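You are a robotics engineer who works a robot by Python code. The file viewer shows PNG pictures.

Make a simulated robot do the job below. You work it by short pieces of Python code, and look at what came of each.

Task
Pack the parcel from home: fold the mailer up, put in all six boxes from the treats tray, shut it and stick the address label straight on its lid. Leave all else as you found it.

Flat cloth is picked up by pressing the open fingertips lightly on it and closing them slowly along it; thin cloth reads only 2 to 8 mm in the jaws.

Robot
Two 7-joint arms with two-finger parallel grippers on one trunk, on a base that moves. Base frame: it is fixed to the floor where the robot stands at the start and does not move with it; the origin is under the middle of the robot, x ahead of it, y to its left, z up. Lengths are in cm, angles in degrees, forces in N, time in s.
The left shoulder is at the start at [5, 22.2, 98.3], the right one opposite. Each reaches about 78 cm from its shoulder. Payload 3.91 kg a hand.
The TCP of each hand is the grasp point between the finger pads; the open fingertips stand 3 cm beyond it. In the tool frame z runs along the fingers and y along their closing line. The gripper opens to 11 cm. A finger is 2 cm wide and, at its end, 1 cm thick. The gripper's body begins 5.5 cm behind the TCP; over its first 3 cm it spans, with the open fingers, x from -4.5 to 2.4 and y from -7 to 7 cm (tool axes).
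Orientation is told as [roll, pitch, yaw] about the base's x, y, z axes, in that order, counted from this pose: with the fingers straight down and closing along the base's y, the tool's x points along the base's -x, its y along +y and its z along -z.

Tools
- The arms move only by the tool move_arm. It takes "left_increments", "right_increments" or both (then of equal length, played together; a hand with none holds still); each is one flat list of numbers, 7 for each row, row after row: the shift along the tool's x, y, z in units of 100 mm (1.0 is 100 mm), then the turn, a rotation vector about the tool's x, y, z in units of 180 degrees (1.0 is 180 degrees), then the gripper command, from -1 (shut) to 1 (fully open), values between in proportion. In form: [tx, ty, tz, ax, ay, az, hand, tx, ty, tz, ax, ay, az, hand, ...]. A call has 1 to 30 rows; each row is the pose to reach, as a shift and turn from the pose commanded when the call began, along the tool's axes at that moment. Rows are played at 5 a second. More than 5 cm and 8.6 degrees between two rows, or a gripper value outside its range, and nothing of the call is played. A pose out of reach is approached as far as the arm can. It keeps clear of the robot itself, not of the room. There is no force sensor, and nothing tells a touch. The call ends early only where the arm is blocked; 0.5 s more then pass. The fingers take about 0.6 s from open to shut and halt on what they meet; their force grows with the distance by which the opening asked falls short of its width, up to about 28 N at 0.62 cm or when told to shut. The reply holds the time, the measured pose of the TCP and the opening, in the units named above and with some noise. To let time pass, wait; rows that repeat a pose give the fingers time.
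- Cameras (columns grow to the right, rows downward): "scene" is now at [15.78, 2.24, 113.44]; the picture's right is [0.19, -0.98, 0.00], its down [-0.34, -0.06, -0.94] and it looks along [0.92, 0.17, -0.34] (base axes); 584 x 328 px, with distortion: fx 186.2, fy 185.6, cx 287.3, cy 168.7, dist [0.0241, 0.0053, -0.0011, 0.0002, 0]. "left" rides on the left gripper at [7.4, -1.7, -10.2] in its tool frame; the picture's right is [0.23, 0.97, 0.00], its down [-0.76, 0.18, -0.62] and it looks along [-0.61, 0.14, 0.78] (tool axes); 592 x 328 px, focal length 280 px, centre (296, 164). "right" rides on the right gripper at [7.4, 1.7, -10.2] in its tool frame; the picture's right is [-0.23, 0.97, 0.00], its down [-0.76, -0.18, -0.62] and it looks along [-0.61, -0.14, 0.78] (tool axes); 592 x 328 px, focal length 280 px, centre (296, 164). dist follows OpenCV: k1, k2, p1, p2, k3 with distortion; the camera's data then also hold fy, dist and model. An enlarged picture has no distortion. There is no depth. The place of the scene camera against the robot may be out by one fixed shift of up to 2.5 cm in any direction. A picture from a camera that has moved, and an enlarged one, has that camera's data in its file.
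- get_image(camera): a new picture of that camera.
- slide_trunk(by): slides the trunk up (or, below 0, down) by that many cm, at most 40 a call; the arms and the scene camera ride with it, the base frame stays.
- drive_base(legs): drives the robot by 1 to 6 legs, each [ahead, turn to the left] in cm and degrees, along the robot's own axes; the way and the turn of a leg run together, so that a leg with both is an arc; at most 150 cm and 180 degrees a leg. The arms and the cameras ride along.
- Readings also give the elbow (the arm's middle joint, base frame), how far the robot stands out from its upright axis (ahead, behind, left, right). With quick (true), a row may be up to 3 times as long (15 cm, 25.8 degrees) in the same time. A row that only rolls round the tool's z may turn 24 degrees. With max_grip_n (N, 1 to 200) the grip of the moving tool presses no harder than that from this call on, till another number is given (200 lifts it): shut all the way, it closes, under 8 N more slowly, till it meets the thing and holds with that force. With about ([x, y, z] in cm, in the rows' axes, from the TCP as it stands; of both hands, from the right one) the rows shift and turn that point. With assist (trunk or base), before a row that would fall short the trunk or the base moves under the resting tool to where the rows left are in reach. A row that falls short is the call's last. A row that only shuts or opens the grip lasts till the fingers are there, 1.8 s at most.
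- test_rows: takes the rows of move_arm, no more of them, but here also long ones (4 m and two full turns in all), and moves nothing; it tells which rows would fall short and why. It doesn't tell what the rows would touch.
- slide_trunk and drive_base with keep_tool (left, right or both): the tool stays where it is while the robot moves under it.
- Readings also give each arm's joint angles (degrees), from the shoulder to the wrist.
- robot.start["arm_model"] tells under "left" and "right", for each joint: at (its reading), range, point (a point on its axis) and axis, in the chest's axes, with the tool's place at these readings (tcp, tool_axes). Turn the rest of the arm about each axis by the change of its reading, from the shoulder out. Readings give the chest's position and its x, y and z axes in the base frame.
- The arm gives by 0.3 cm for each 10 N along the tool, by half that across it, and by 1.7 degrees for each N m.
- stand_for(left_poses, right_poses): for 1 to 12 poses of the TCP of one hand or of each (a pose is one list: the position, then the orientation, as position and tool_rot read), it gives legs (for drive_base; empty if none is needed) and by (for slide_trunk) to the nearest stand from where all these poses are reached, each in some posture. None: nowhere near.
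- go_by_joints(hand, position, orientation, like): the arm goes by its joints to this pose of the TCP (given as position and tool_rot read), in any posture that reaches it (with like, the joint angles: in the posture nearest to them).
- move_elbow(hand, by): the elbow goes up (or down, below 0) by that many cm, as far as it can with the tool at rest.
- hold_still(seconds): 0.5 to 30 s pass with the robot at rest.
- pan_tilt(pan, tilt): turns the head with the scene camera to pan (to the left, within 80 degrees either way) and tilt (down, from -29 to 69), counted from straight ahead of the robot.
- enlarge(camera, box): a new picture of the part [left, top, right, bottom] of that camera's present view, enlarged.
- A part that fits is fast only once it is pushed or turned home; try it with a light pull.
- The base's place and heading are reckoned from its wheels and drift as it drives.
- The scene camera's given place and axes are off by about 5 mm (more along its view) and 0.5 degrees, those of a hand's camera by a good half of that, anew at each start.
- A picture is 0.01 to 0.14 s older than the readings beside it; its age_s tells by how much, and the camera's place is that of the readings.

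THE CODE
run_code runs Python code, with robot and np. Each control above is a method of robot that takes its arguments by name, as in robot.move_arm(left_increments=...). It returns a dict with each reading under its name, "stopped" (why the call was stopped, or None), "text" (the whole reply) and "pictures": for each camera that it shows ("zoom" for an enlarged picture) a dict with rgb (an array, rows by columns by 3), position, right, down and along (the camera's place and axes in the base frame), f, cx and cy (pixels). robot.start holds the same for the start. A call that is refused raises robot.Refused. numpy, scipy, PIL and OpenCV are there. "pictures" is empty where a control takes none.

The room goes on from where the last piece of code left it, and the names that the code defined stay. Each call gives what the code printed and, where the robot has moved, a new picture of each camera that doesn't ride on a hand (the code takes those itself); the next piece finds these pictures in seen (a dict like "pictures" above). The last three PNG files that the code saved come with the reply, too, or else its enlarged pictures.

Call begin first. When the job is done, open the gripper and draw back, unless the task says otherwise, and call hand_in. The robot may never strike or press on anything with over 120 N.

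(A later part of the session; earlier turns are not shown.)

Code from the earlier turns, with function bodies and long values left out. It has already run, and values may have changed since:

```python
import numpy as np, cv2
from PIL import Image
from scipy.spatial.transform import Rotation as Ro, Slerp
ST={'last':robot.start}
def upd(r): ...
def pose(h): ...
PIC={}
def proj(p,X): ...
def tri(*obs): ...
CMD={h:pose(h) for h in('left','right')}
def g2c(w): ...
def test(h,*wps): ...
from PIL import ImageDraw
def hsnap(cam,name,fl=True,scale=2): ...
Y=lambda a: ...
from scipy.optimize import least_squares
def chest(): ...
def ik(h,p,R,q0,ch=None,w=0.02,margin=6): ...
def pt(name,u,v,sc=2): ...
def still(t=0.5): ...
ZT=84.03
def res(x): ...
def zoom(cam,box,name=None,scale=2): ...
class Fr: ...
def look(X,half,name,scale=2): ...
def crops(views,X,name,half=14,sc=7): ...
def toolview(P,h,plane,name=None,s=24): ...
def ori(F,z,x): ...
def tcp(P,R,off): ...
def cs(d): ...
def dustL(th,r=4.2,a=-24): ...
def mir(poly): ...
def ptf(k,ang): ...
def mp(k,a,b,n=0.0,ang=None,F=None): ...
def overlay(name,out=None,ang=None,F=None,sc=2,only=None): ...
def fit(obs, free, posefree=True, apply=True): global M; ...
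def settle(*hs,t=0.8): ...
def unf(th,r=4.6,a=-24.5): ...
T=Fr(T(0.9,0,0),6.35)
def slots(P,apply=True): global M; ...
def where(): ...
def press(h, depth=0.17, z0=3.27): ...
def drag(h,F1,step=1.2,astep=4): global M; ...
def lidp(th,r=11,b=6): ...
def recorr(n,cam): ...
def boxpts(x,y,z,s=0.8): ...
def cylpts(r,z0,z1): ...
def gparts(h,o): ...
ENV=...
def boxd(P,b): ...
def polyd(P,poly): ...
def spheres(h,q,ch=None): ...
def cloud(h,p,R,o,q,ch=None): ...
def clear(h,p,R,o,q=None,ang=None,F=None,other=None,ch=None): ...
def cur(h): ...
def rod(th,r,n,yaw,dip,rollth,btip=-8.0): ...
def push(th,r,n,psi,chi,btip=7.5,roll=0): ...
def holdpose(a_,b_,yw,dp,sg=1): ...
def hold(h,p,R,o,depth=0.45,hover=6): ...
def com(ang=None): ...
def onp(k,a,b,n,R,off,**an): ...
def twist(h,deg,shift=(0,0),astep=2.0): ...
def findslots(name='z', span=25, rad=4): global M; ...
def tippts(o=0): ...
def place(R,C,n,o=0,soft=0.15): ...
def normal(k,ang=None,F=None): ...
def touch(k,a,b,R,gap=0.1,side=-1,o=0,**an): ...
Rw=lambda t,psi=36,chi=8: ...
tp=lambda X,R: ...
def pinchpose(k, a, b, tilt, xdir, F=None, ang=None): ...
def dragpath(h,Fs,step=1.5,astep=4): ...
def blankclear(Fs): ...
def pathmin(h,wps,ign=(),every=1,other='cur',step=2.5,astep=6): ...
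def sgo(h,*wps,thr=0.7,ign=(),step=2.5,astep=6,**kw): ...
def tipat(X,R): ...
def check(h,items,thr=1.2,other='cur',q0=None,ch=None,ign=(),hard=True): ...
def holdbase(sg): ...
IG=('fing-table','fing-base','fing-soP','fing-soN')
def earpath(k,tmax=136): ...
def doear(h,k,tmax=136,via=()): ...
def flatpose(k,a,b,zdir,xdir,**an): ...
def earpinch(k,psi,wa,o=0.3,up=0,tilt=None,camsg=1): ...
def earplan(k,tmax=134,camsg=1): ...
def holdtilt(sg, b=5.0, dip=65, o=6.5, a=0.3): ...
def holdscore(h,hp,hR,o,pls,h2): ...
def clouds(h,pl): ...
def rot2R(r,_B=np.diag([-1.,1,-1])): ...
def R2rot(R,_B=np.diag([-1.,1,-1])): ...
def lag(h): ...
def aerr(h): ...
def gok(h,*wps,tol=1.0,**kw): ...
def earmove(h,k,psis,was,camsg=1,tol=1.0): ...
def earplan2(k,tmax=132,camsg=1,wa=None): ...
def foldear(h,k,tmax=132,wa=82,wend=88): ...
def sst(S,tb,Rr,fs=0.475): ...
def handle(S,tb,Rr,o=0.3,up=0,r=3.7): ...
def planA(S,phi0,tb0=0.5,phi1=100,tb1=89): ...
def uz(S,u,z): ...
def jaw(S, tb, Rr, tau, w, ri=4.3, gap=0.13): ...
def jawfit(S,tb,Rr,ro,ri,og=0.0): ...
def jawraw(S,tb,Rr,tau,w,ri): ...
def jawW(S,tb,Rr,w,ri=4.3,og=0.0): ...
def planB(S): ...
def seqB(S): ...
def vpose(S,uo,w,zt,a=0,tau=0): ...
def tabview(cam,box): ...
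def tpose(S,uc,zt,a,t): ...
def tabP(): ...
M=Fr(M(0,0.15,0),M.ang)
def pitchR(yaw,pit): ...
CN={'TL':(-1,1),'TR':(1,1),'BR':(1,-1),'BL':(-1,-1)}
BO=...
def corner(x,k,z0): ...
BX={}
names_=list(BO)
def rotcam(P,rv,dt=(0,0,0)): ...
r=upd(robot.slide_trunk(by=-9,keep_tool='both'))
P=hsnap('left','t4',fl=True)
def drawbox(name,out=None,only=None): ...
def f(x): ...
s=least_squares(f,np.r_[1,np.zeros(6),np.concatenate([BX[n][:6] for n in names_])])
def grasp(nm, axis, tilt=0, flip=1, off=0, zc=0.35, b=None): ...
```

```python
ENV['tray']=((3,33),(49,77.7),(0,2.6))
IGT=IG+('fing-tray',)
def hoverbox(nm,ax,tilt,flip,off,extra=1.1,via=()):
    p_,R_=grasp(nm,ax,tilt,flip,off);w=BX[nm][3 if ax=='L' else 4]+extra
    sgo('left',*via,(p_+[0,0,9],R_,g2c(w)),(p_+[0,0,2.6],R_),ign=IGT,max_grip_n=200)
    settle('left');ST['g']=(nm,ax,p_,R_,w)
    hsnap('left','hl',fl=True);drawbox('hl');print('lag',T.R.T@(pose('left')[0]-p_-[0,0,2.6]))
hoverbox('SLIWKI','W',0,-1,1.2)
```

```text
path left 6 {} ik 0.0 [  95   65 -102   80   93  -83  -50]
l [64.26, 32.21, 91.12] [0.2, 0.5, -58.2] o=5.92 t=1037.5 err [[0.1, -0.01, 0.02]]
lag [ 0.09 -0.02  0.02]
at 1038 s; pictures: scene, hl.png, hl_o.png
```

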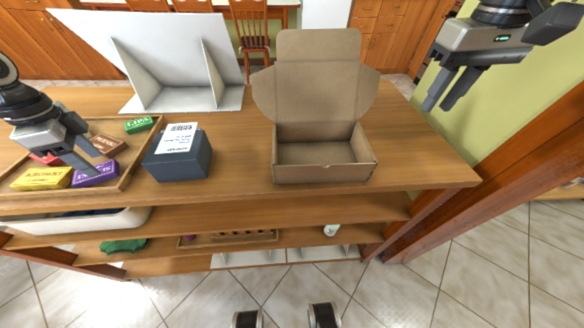

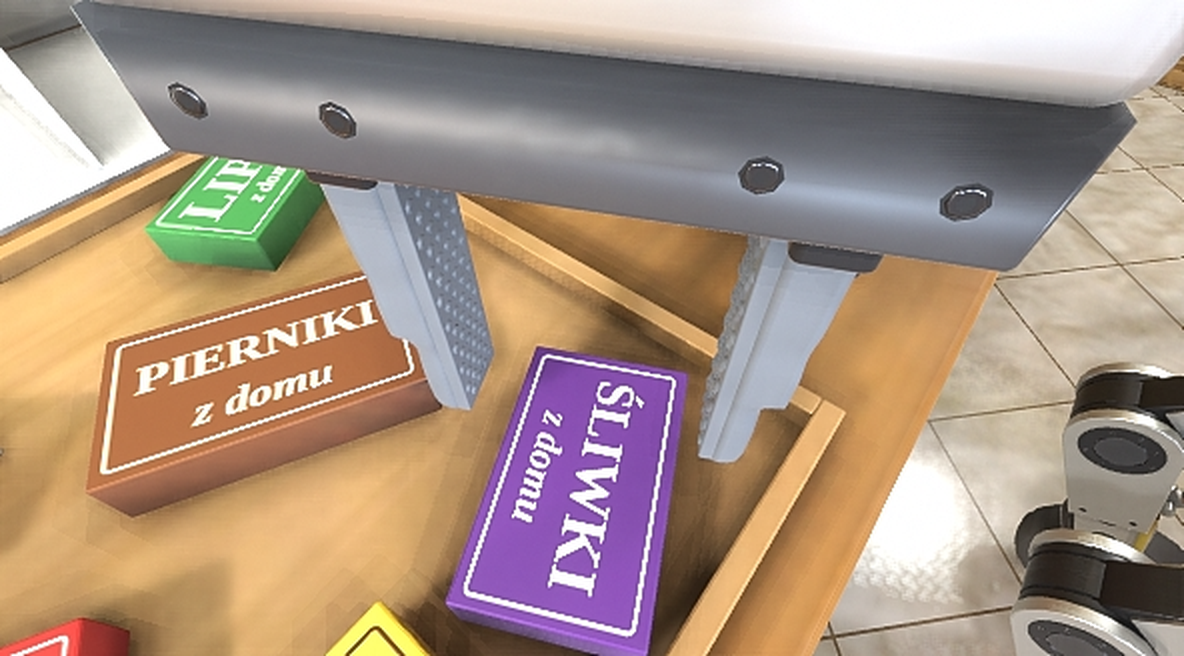

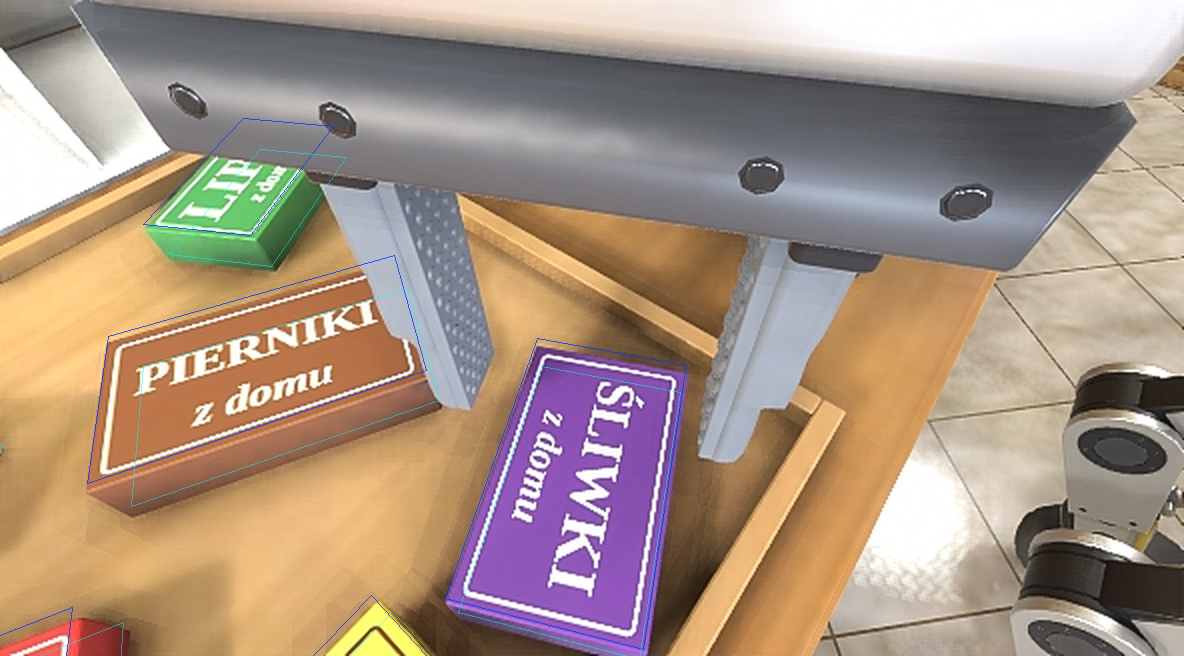

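```python
def pickbox(dz=-0.1):
    nm,ax,p_,R_,w=ST['g'];b=BX[nm]
    gok('left',(p_+[0,0,2.6],R_),(p_+[0,0,dz],R_),step=0.9,tol=0.7);still();
    gok('left',(None,None,-1),max_grip_n=10);still(0.8)
    o=ST['last']['left_opening'];print('opening',o,'expected',round(b[3 if ax=='L' else 4],2))
    assert abs(o-b[3 if ax=='L' else 4])<0.7
    ph,Rh=pose('left');c=Rh.T@(T(b[0],b[1],b[6])-ph);c[1]=0
    Rb=R_.T@T.R@Ro.from_euler('z',b[2],degrees=True).as_matrix()
    ST['held']=(nm,c,Rb)
    gok('left',(p_+[0,0,1.5],R_),step=0.8);gok('left',(p_+[0,0,16],R_),step=3)
def placepose(a,b,z,camdir):
    nm,c,Rb=ST['held'];best=None
    for ya in(0,180):
        Rh=M.R@Ro.from_euler('z',ya,degrees=True).as_matrix()@Rb.T;sc=Rh[:,0]@(M.R@np.array(camdir,float))
        if best is None or sc>best[0]: best=(sc,Rh)
    Rh=best[1];return M(a,b,z)-Rh@c,Rh
def drawheld(name):
    nm,c,Rb=ST['held'];ph,Rh=pose('left');b=BX[nm];P=PIC[name]
    im=Image.open(name+'_o.png');d=ImageDraw.Draw(im,'RGBA')
    X=np.array([ph+Rh@(c+Rb@[sx*b[3]/2,sy*b[4]/2,b[5]]) for sx,sy in CN.values()]);u=(proj(P,X)+.5)*2-.5
    d.line([tuple(x) for x in u]+[tuple(u[0])],fill=(255,0,0,200));im.save(name+'_o.png')
def carry(a,b,z,camdir,hz=15):
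    p_,R_=placepose(a,b,z,camdir);ST['pl']=(p_,R_);w=ST['g'][4]
    check('left',[(p_,R_,w)],thr=1.5)
    pc,Rc=CMD['left'];top=p_.copy();top[2]=ZT+hz+3;pc2=pc.copy();pc2[2]=max(pc[2],top[2])
    sgo('left',(pc2,Rc),(top+M.R@[1.5,0,0],R_),(p_+[0,0,8],R_),ign=IG,step=3)
    settle('left')
    hsnap('left','hl',fl=True);overlay('hl');drawheld('hl')
    look(M(0,0,5),24,'z1');overlay('z1');drawheld('z1');Image.open('hl_o.png').save('hl_o.png')
pickbox()
carry(-0.9,-5.9,0.25,[1,0,0])
```

```text
left M [  3.36 -54.17   4.55] lag [ 0.29 -0.14  0.18] aerr 0.1 o 5.92
   left M [  3.35 -54.16   4.56] lag [ 0.28 -0.13  0.19] aerr 0.0 o 4.96
opening 4.96 expected 4.81
   left M [  3.52 -53.96   6.08] lag [0.45 0.08 0.11] aerr 0.2 o 4.96
   left M [  3.32 -54.14  20.78] lag [ 0.24 -0.1   0.31] aerr 0.2 o 4.96
0  [ 87  -4 -99  56  93 -82  58] {'fing-table': 0.7, 'fing-base': 0.5, 'fing-ebN': 1.0, 'fing-soN': 1.3, 'fing-spN': 0.7, 'fing-siN': 0.7, 'body-spN': 1.5, 'body-siN': 1.5}
  path left 21 {} ik 0.0 [  99   -4 -101   58  104  -85   57]
l [72.78, -15.38, 95.94] [-0.1, 0.0, 4.3] o=4.96 t=1049.2 err [[-0.11, -0.0, 0.22]]
at 1050 s; pictures: scene, z1.png, z1_o.png, hl_o.png
```

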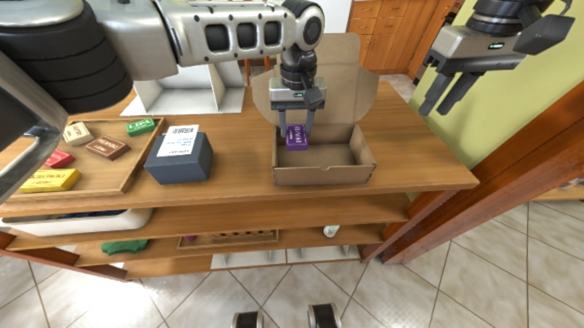

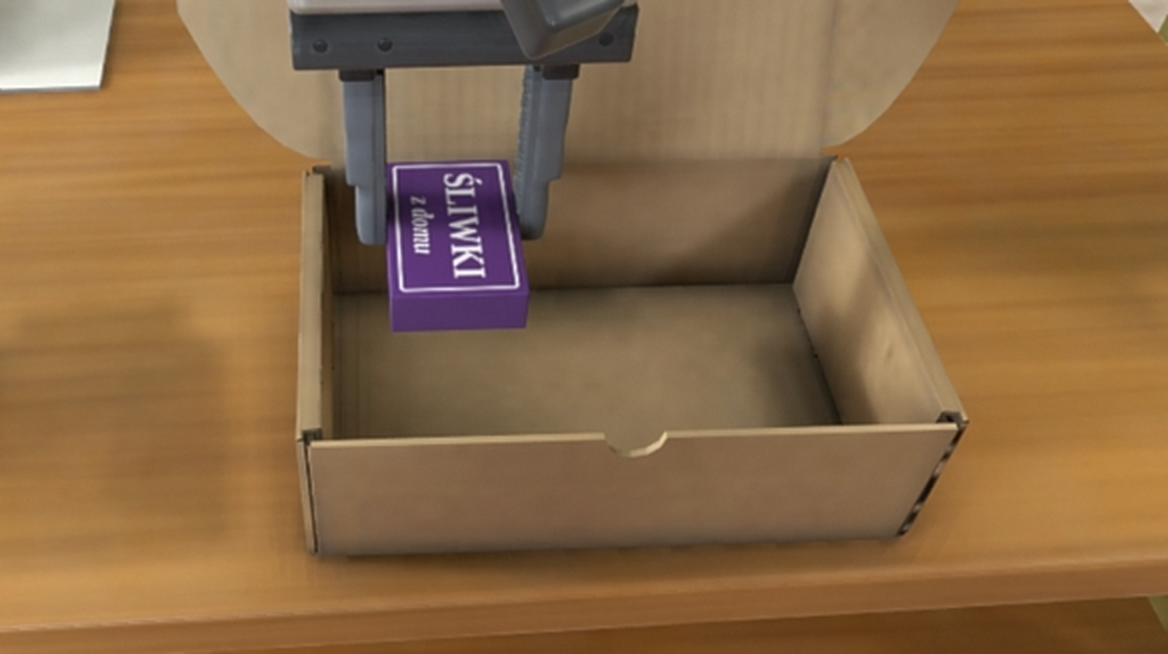

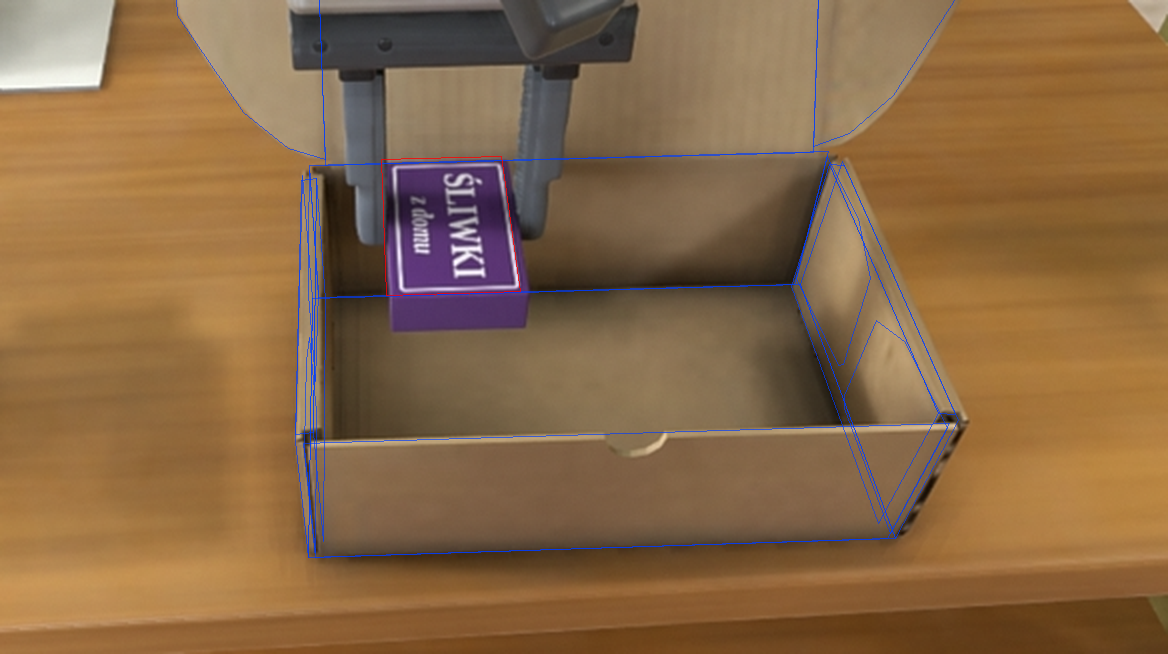

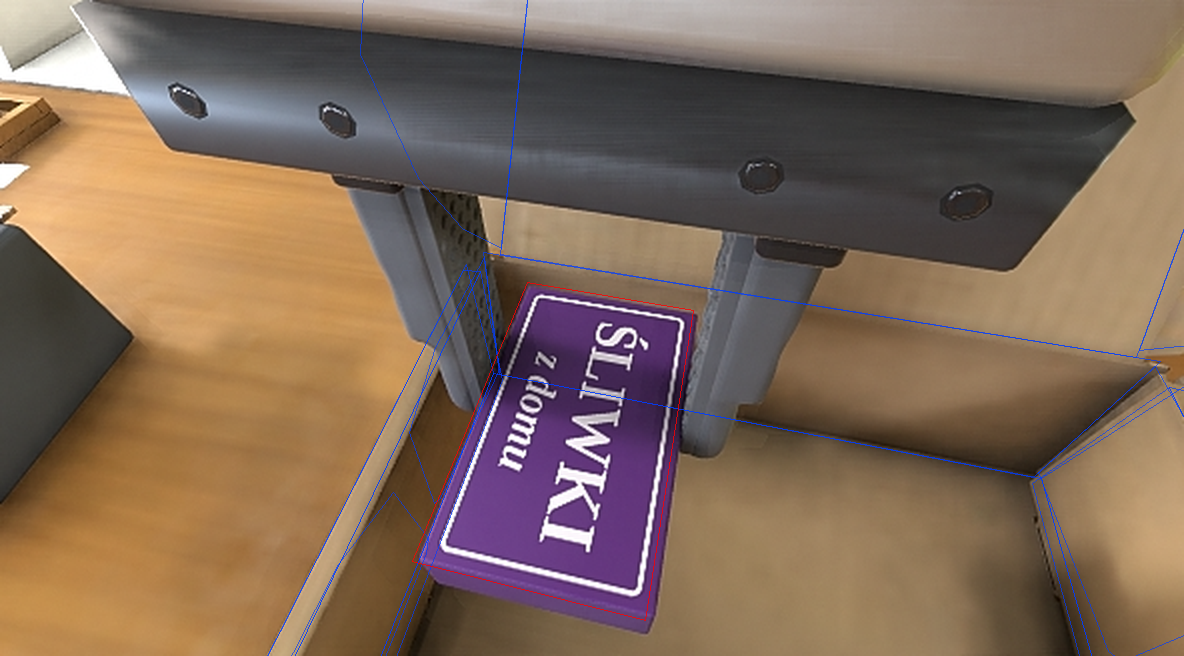

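```python
def setdown(extra=0.9,up=9):
    p_,R_=ST['pl'];o=ST['last']['left_opening']
    gok('left',(p_+[0,0,8],R_),(p_+[0,0,0.9],R_),step=1.8);settle('left')
    for dz in (0.5,0.25,0.0,-0.2):
        gok('left',(p_+[0,0,dz],R_,None,2));still()
        if lag('left')[2]>0.2 and dz<0.4: break
    pc=pose('left')[0];print('released at',round((pc-p_)[2],2))
    gok('left',(None,None,g2c(o+extra),3),max_grip_n=200);still()
    gok('left',(p_+[0,0,2.5],R_),step=0.9);gok('left',(p_+[0,0,up],R_),step=2.5)
    gok('left',(p_+[0,0,up+6]+M.R@[1.5,0,0],R_),step=3)
setdown()
look(M(0,0,3),22,'z1')
pc,Rc=CMD['left']
hoverbox('KROWKI','L',0,1,0,extra=1.3,via=[(T(6,45,19),Rc)])
Image.open('z1.png').save('z1.png')
```

```text
left M [-1.8  -6.17  4.73] lag [ 0.06 -0.27  0.14] aerr 0.2 o 4.96
   left M [-1.86 -5.7   4.16] lag [-0.    0.2  -0.03] aerr 0.2 o 4.96
   left M [-1.84 -5.55  4.06] lag [0.02 0.35 0.12] aerr 0.2 o 4.96
   left M [-1.84 -5.54  4.05] lag [0.02 0.36 0.36] aerr 0.2 o 4.96
released at 0.36
   left M [-1.98 -5.7   3.65] lag [-0.12  0.2  -0.04] aerr 0.1 o 5.84
   left M [-1.91 -5.69  6.09] lag [-0.05  0.21 -0.1 ] aerr 0.2 o 5.84
   left M [-1.88 -5.61 12.5 ] lag [-0.02  0.29 -0.19] aerr 0.1 o 5.84
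   left M [-0.26 -5.77 18.54] lag [ 0.1   0.13 -0.15] aerr 0.2 o 5.84
  path left 28 {} ik 0.0 [  93   67 -103   62   96  -82   -7]
l [61.8, 42.83, 91.0] [0.3, 0.1, 6.0] o=10.14 t=1066.6 err [[0.07, -0.41, -0.1]]
lag [ 0.   -0.41 -0.06]
at 1067 s; pictures: scene, hl.png, hl_o.png, z1.png
```

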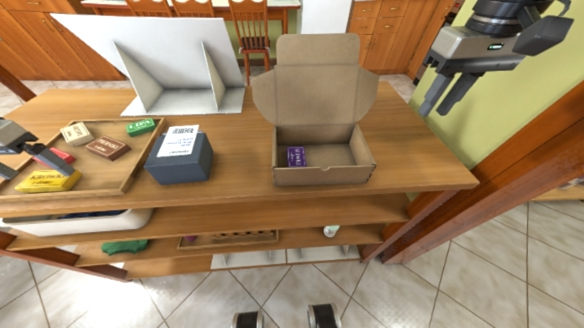

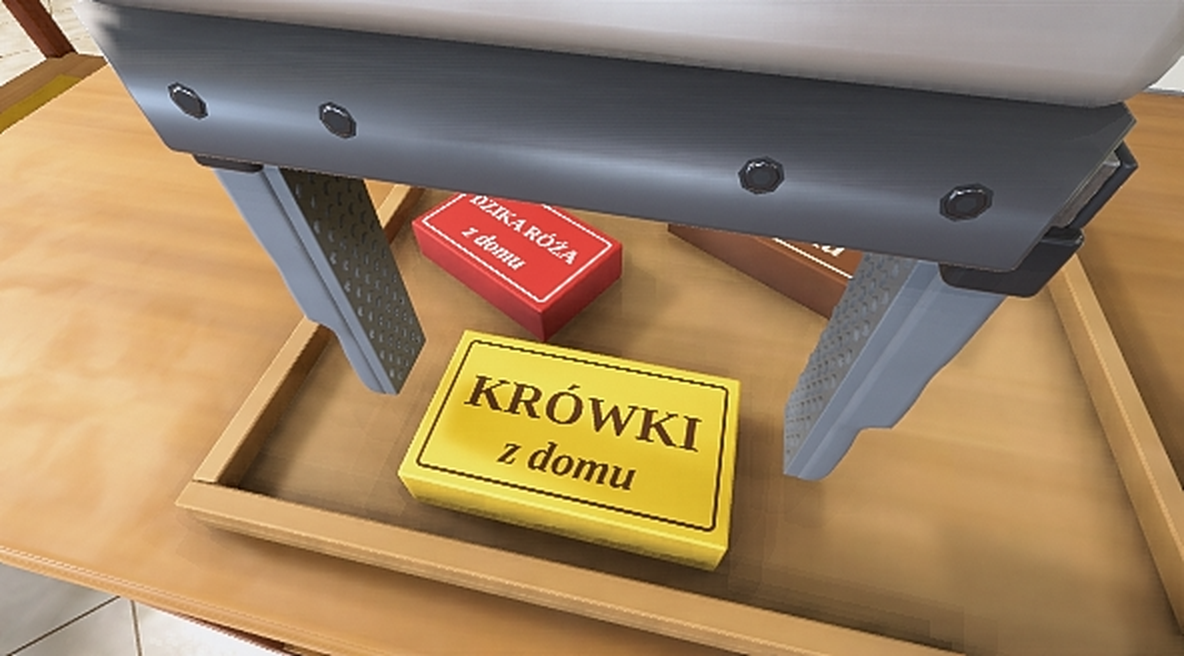

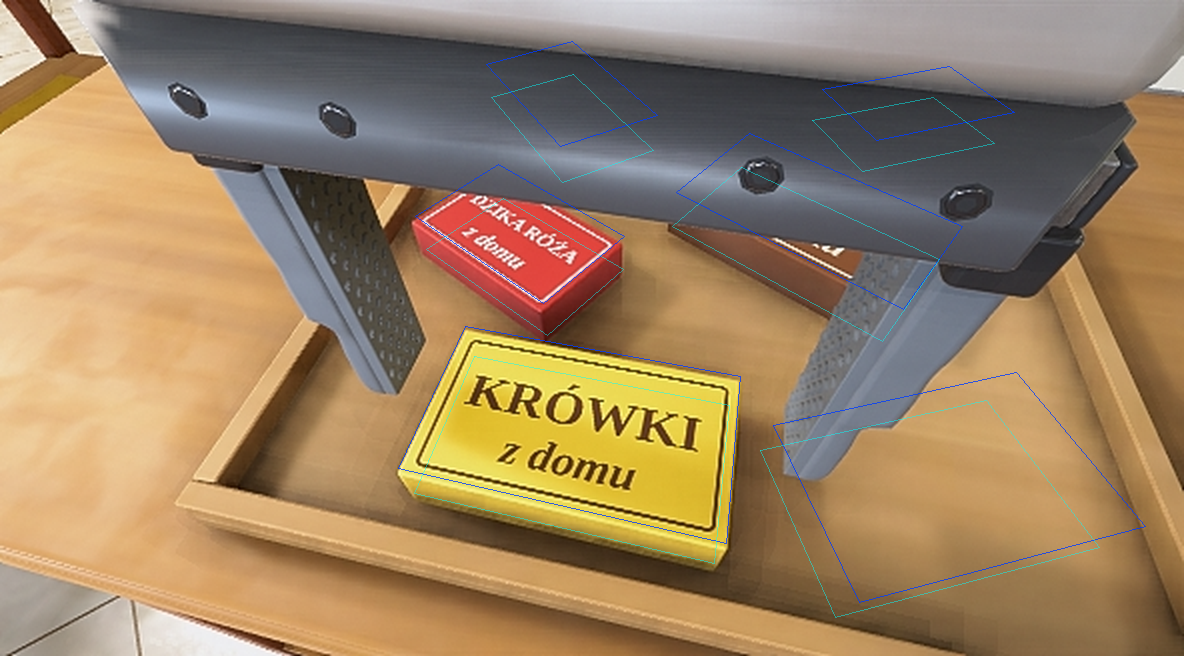

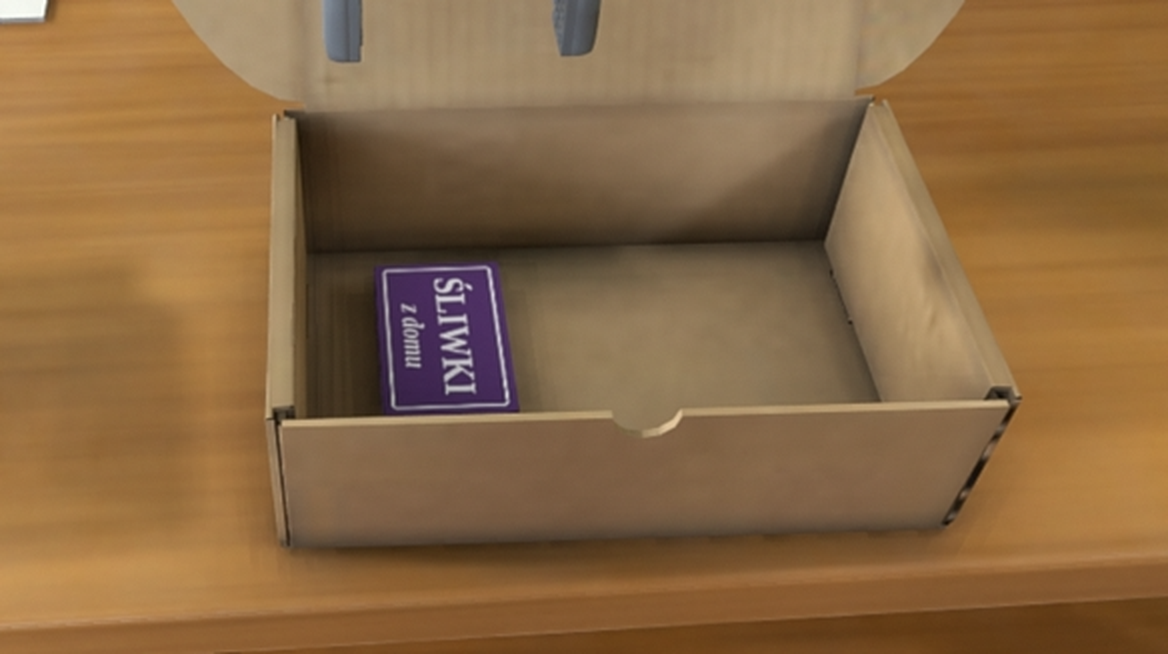

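```python
for nm in BX: BX[nm][6]=0.78;BX[nm][5]+=0.2
del BX['SLIWKI']
nm,ax,p_,R_,w=ST['g'];ST['g']=(nm,ax,*grasp(nm,ax,0,1,0,zc=0.5),w)
pickbox()
carry(-0.5,0.15,0.25,[0,-1,0])
```

```text
left M [  4.76 -65.5    4.13] lag [ 0.14 -0.28 -0.05] aerr 0.3 o 10.14
   left M [  4.75 -65.47   4.17] lag [ 0.13 -0.25 -0.01] aerr 0.2 o 8.99
opening 8.98 expected 8.87
   left M [  4.75 -65.53   5.73] lag [ 0.13 -0.31 -0.05] aerr 0.2 o 8.98
   left M [  4.97 -65.57  20.09] lag [ 0.36 -0.35 -0.19] aerr 0.2 o 8.98
0  [ 83 -16 -96  44  89 -82 -32] {'fing-table': 0.6, 'fing-base': 0.4, 'fing-front': 1.4, 'fing-back': 0.7, 'fing-lid': 1.3}
  path left 26 {} ik 0.0 [ 93 -15 -94  47  96 -88 -31]
l [71.82, -21.17, 95.77] [-0.1, -0.1, -85.5] o=8.98 t=1079.1 err [[-0.19, 0.21, 0.1]]
at 1080 s; pictures: scene, z1.png, z1_o.png, hl_o.png
```

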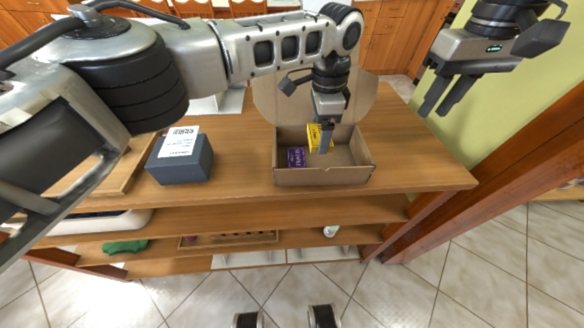

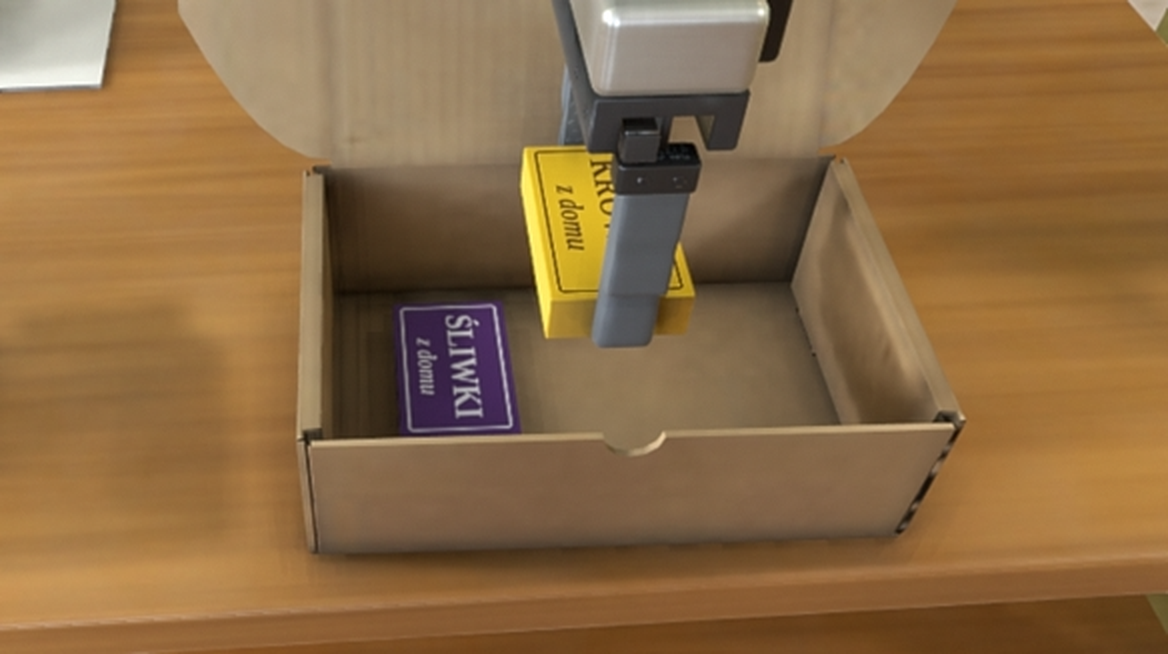

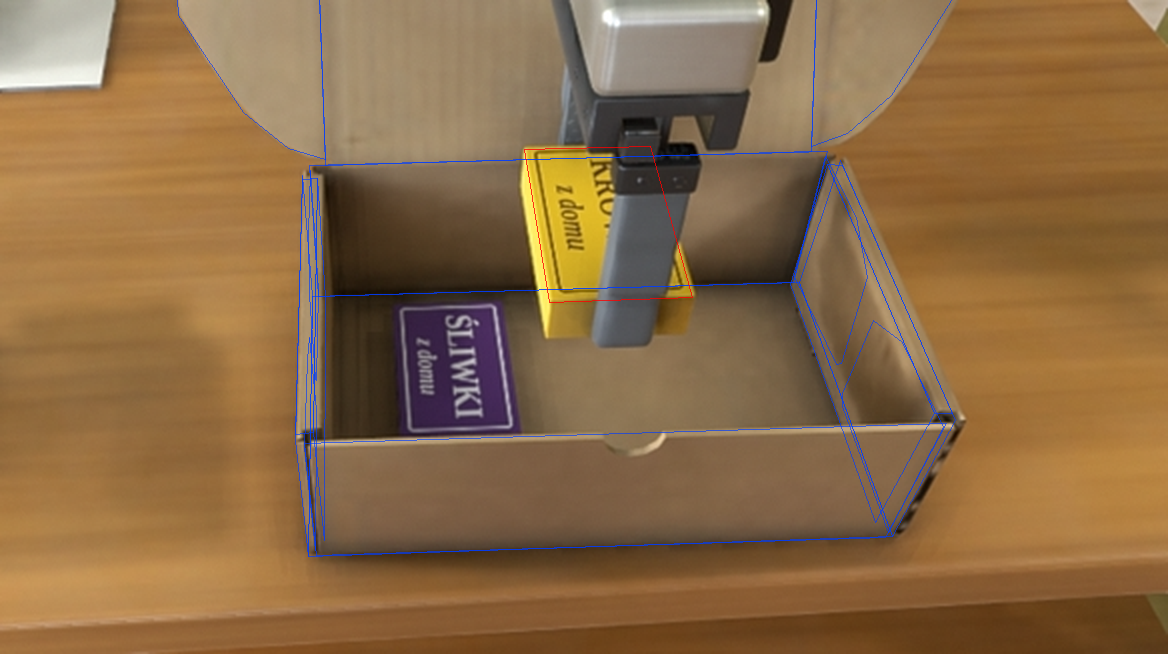

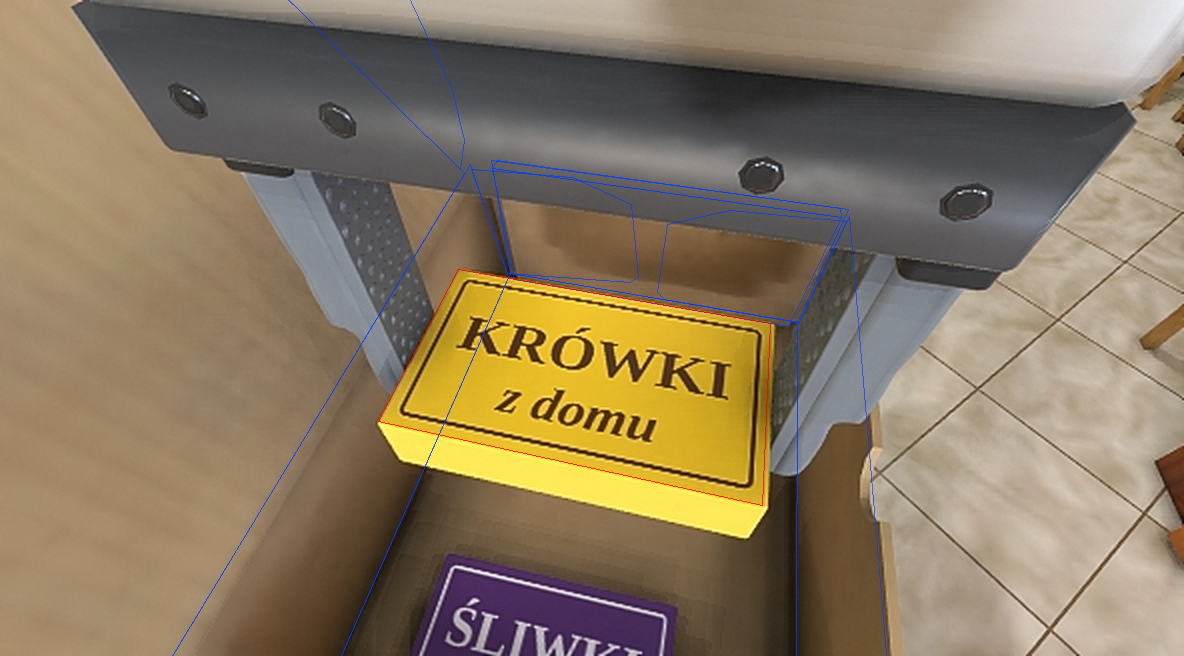

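```python
setdown(extra=0.8)
hsnap('left','h2',fl=True);overlay('h2')
del BX['KROWKI']
pc,Rc=CMD['left']
_g=grasp
def grasp(nm,axis,tilt=0,flip=1,off=0,zc=0.5,b=None): return _g(nm,axis,tilt,flip,off,zc,b)
hoverbox('PIERNIKI','L',20,1,0,extra=1.3,via=[(T(6,45,19),Rc)])
Image.open('h2_o.png').save('h2_o.png')
```

```text
left M [-0.58  0.09  4.27] lag [-0.08  0.07 -0.27] aerr 0.1 o 8.98
   left M [-0.58  0.02  4.33] lag [-0.08  0.    0.19] aerr 0.1 o 8.98
   left M [-0.49  0.07  4.16] lag [0.01 0.06 0.27] aerr 0.1 o 8.98
released at 0.53
   left M [-0.49  0.08  4.19] lag [0.01 0.07 0.3 ] aerr 0.4 o 9.77
   left M [-0.58 -0.03  6.37] lag [-0.08 -0.05  0.23] aerr 0.3 o 9.77
   left M [-0.68 -0.08 13.07] lag [-0.18 -0.1   0.43] aerr 0.5 o 9.77
   left M [ 0.9   0.1  19.08] lag [-0.1   0.09  0.44] aerr 0.5 o 9.77
  path left 32 {} ik 0.0 [ 82  57 -86  53 100 -69 -37]
l [72.32, 38.25, 91.33] [0.2, -19.9, -22.4] o=10.6 t=1096.5 err [[-0.35, 0.26, 0.29]]
lag [-0.32  0.3   0.29]
at 1097 s; pictures: scene, hl.png, hl_o.png, h2_o.png
```

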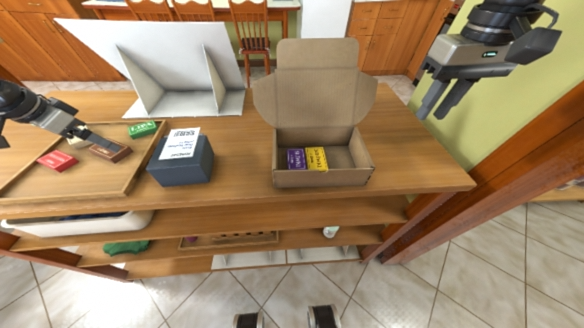

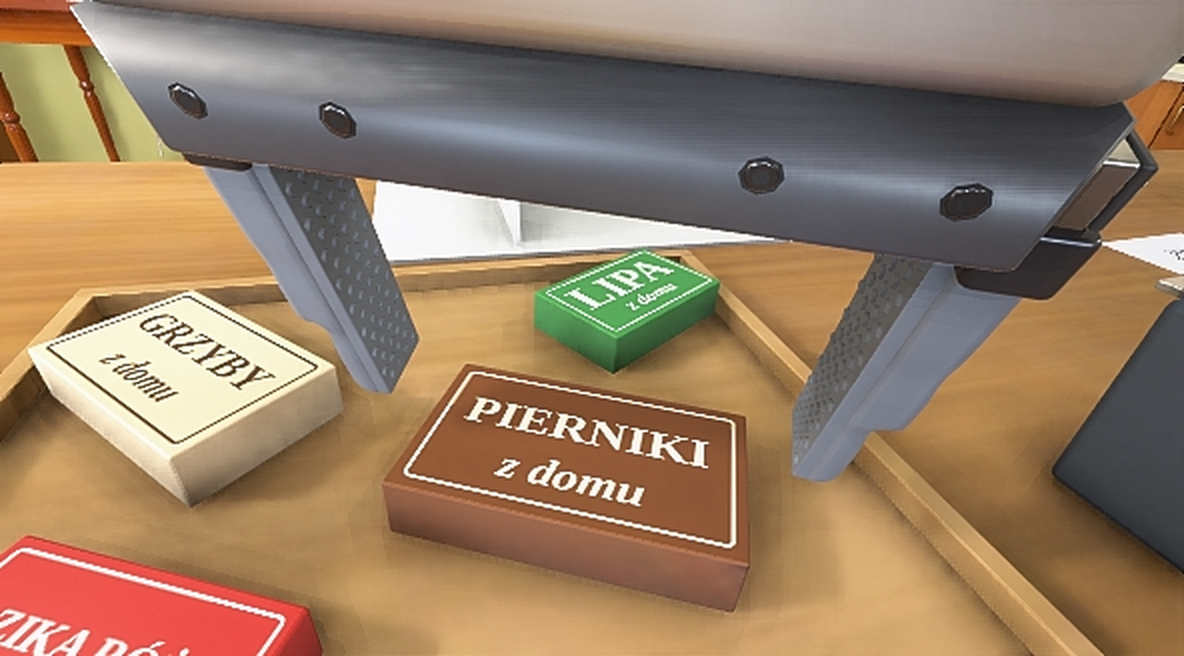

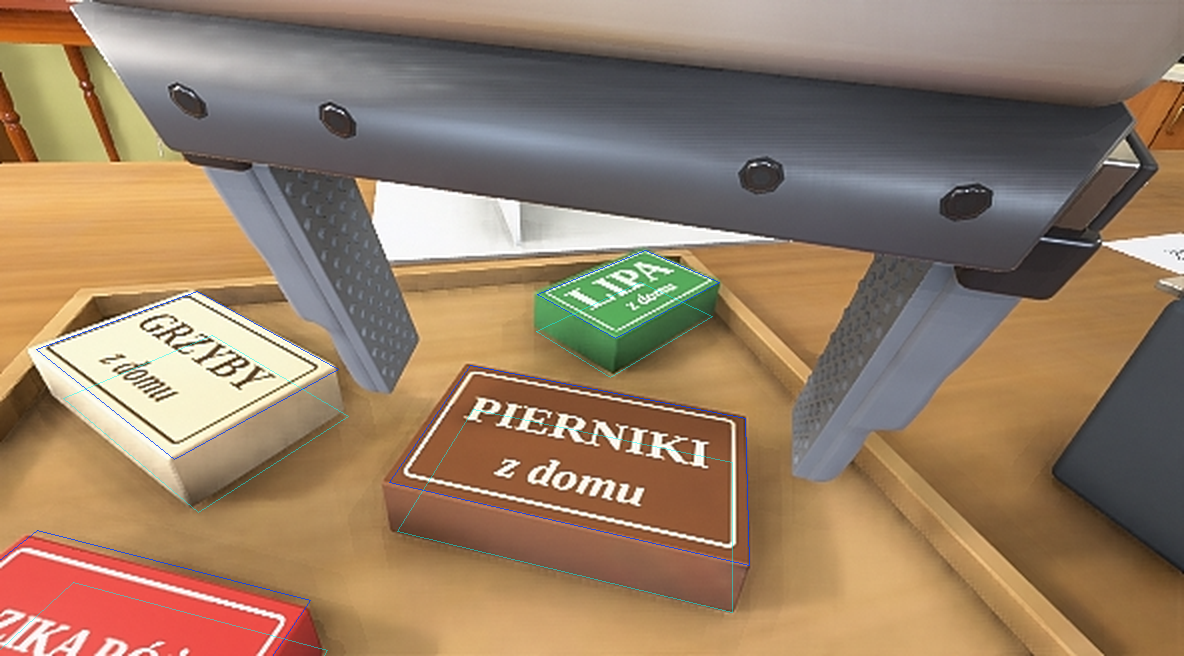

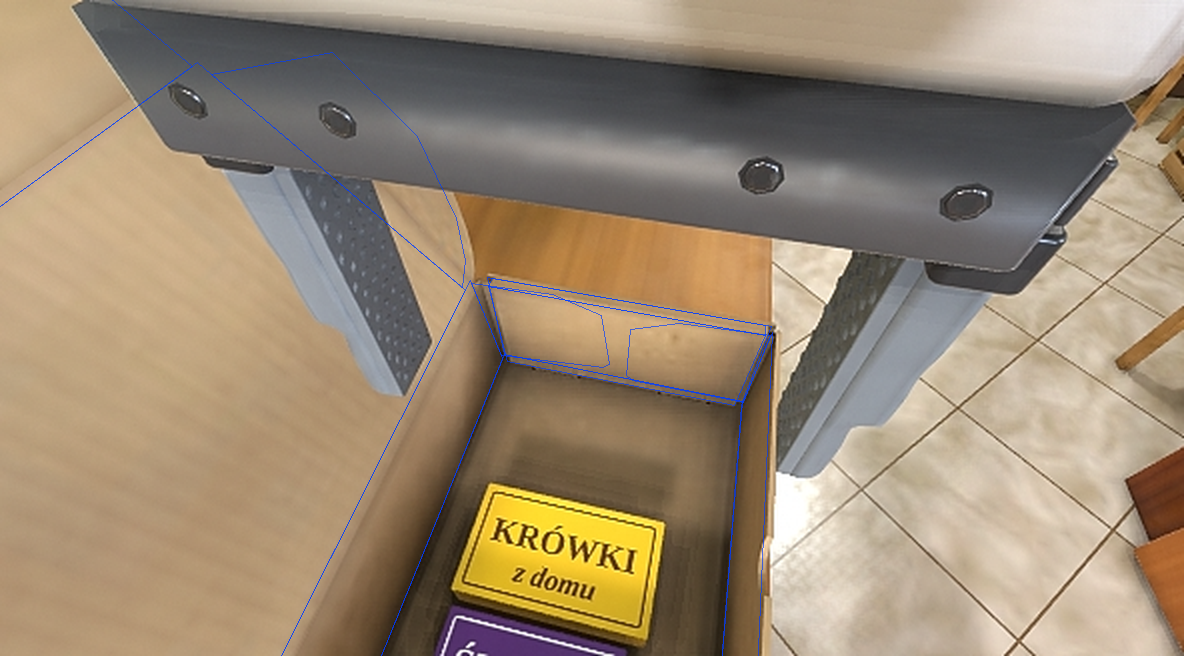

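```python
def setdown(extra=0.9,up=9):
    p_,R_=ST['pl'];o=ST['last']['left_opening']
    gok('left',(p_+[0,0,8],R_),(p_+[0,0,0.9],R_),step=1.8);settle('left')
    zp=None
    for dz in (0.55,0.3,0.05,-0.2,-0.45):
        gok('left',(p_+[0,0,dz],R_,None,2));still()
        z=pose('left')[0][2]-p_[2]
        if z<-0.05 or (zp is not None and zp-z<0.06 and lag('left')[2]>0.3): break
        zp=z
    print('released at',round(z,2))
    gok('left',(p_+[0,0,max(z,dz)-0.05],R_,g2c(o+extra),3),max_grip_n=200);still()
    gok('left',(p_+[0,0,2.5],R_),step=0.9);gok('left',(p_+[0,0,up],R_),step=2.5)
    gok('left',(p_+[0,0,up+6]+M.R@[1.5,0,0],R_),step=3)
pickbox()
carry(-0.45,6.05,0.25,[0,-1,0])
```

```text
left M [ -5.96 -58.93   4.25] lag [-0.1   0.19 -0.06] aerr 0.3 o 10.6
   left M [ -5.96 -58.92   4.28] lag [-0.1   0.2  -0.03] aerr 0.3 o 9.4
opening 9.4 expected 9.28
   left M [ -5.96 -58.88   5.93] lag [-0.09  0.24  0.02] aerr 0.3 o 9.4
   left M [ -6.05 -58.89  20.58] lag [-0.19  0.22  0.17] aerr 0.4 o 9.4
0  [ 81 -13 -93  48  95 -67 -34] {'fing-table': 0.6, 'fing-base': 0.4, 'fing-front': 1.1, 'fing-back': 0.5, 'fing-lid': 1.1, 'body-front': 1.2, 'body-back': 1.3, 'body-lid': 1.2}
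  path left 26 {} ik 0.0 [ 90 -12 -90  51 100 -73 -31]
l [72.63, -27.05, 96.17] [0.2, -20.2, -85.5] o=9.4 t=1109.0 err [[0.24, -0.27, 0.39]]
at 1110 s; pictures: scene, z1.png, z1_o.png, hl_o.png
```

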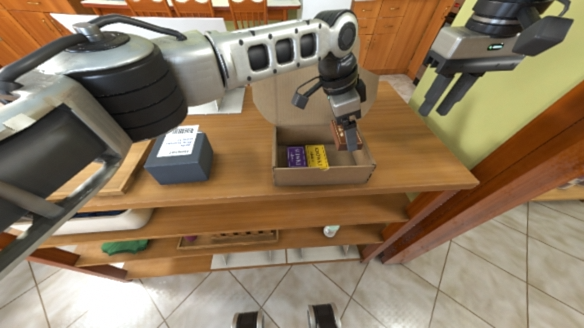

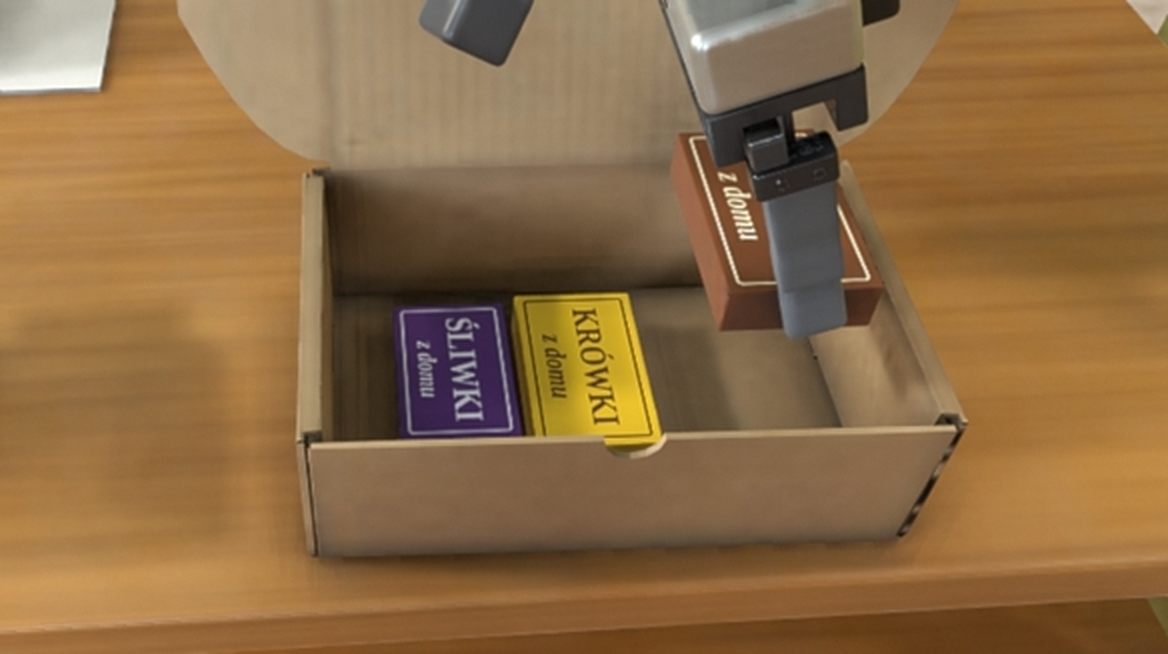

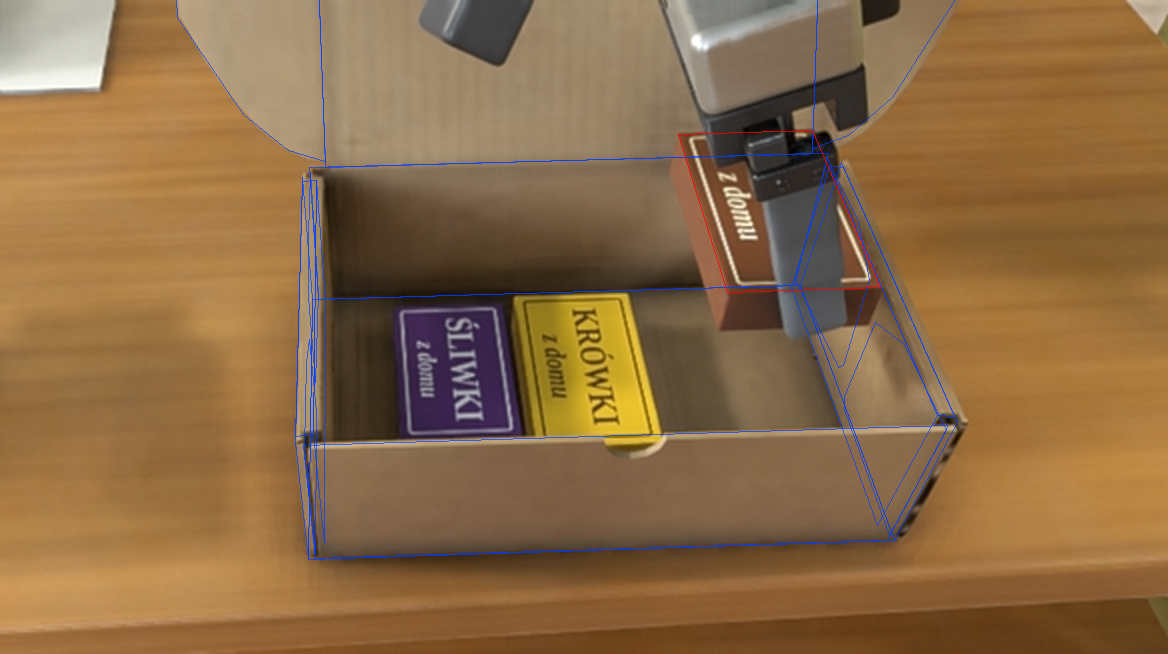

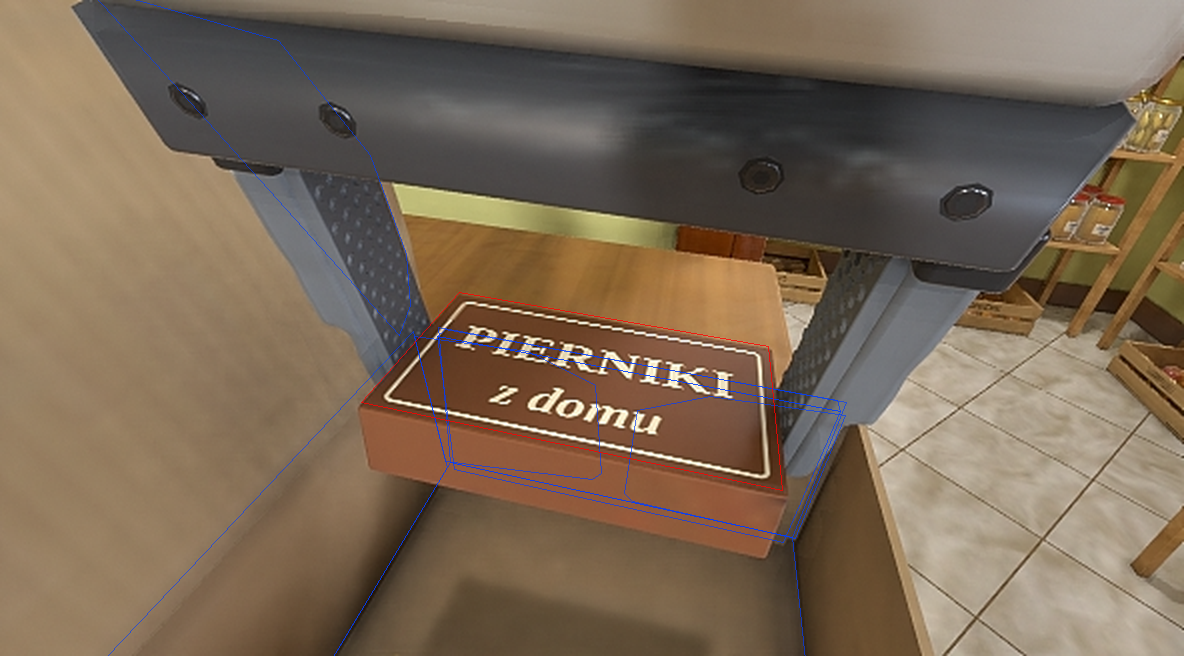

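```python
setdown(extra=0.7)
hsnap('left','h2',fl=True);overlay('h2')
del BX['PIERNIKI']
pc,Rc=CMD['left']
sgo('left',(T(6,45,19),Rc),ign=IG)
BX['GRZYBY'][:2]+=[-0.05,0.15]
p_,R_=grasp('GRZYBY','W',36,1,0.6)
check('left',[(p_+[0,0,9],R_,6.2),(p_,R_,6.2)],thr=2,hard=False)
print(test('left',(p_+[0,0,9],R_),(p_,R_))[:400])
```

```text
left M [-0.53  5.32  4.59] lag [-0.08 -0.1  -0.06] aerr 0.3 o 9.4
   left M [-0.56  5.44  4.32] lag [-0.11  0.01  0.02] aerr 0.4 o 9.4
   left M [-0.38  5.51  4.1 ] lag [0.07 0.09 0.05] aerr 0.4 o 9.4
   left M [-0.46  5.5   3.83] lag [-0.01  0.07  0.03] aerr 0.4 o 9.4
   left M [-0.43  5.59  3.78] lag [0.02 0.16 0.23] aerr 0.4 o 9.43
   left M [-0.42  5.58  3.77] lag [0.03 0.15 0.47] aerr 0.4 o 9.41
released at 0.0
   left M [-0.53  5.5   3.71] lag [-0.08  0.08  0.01] aerr 0.6 o 10.09
   left M [-0.53  5.37  6.16] lag [-0.08 -0.05 -0.09] aerr 0.6 o 10.09
   left M [-0.43  5.29 12.61] lag [ 0.02 -0.14 -0.14] aerr 0.6 o 10.09
   left M [ 1.18  5.58 18.4 ] lag [ 0.13  0.15 -0.35] aerr 0.6 o 10.09
  path left 20 {} ik 0.0 [ 95  66 -83  91 111 -94 -65]
l [62.89, 21.26, 103.18] [0.4, -19.6, -85.4] o=10.09 t=1127.0 err [[0.11, -0.22, 0.15]]
0  [ 90  49 -92  40  70 -59  38] {}
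1  [ 80  46 -92  34  71 -49  39] {'fing-table': 1.2, 'fing-tray': -1.2}
every row is in reach
at 1127 s; pictures: scene, h2.png, h2_o.png
```

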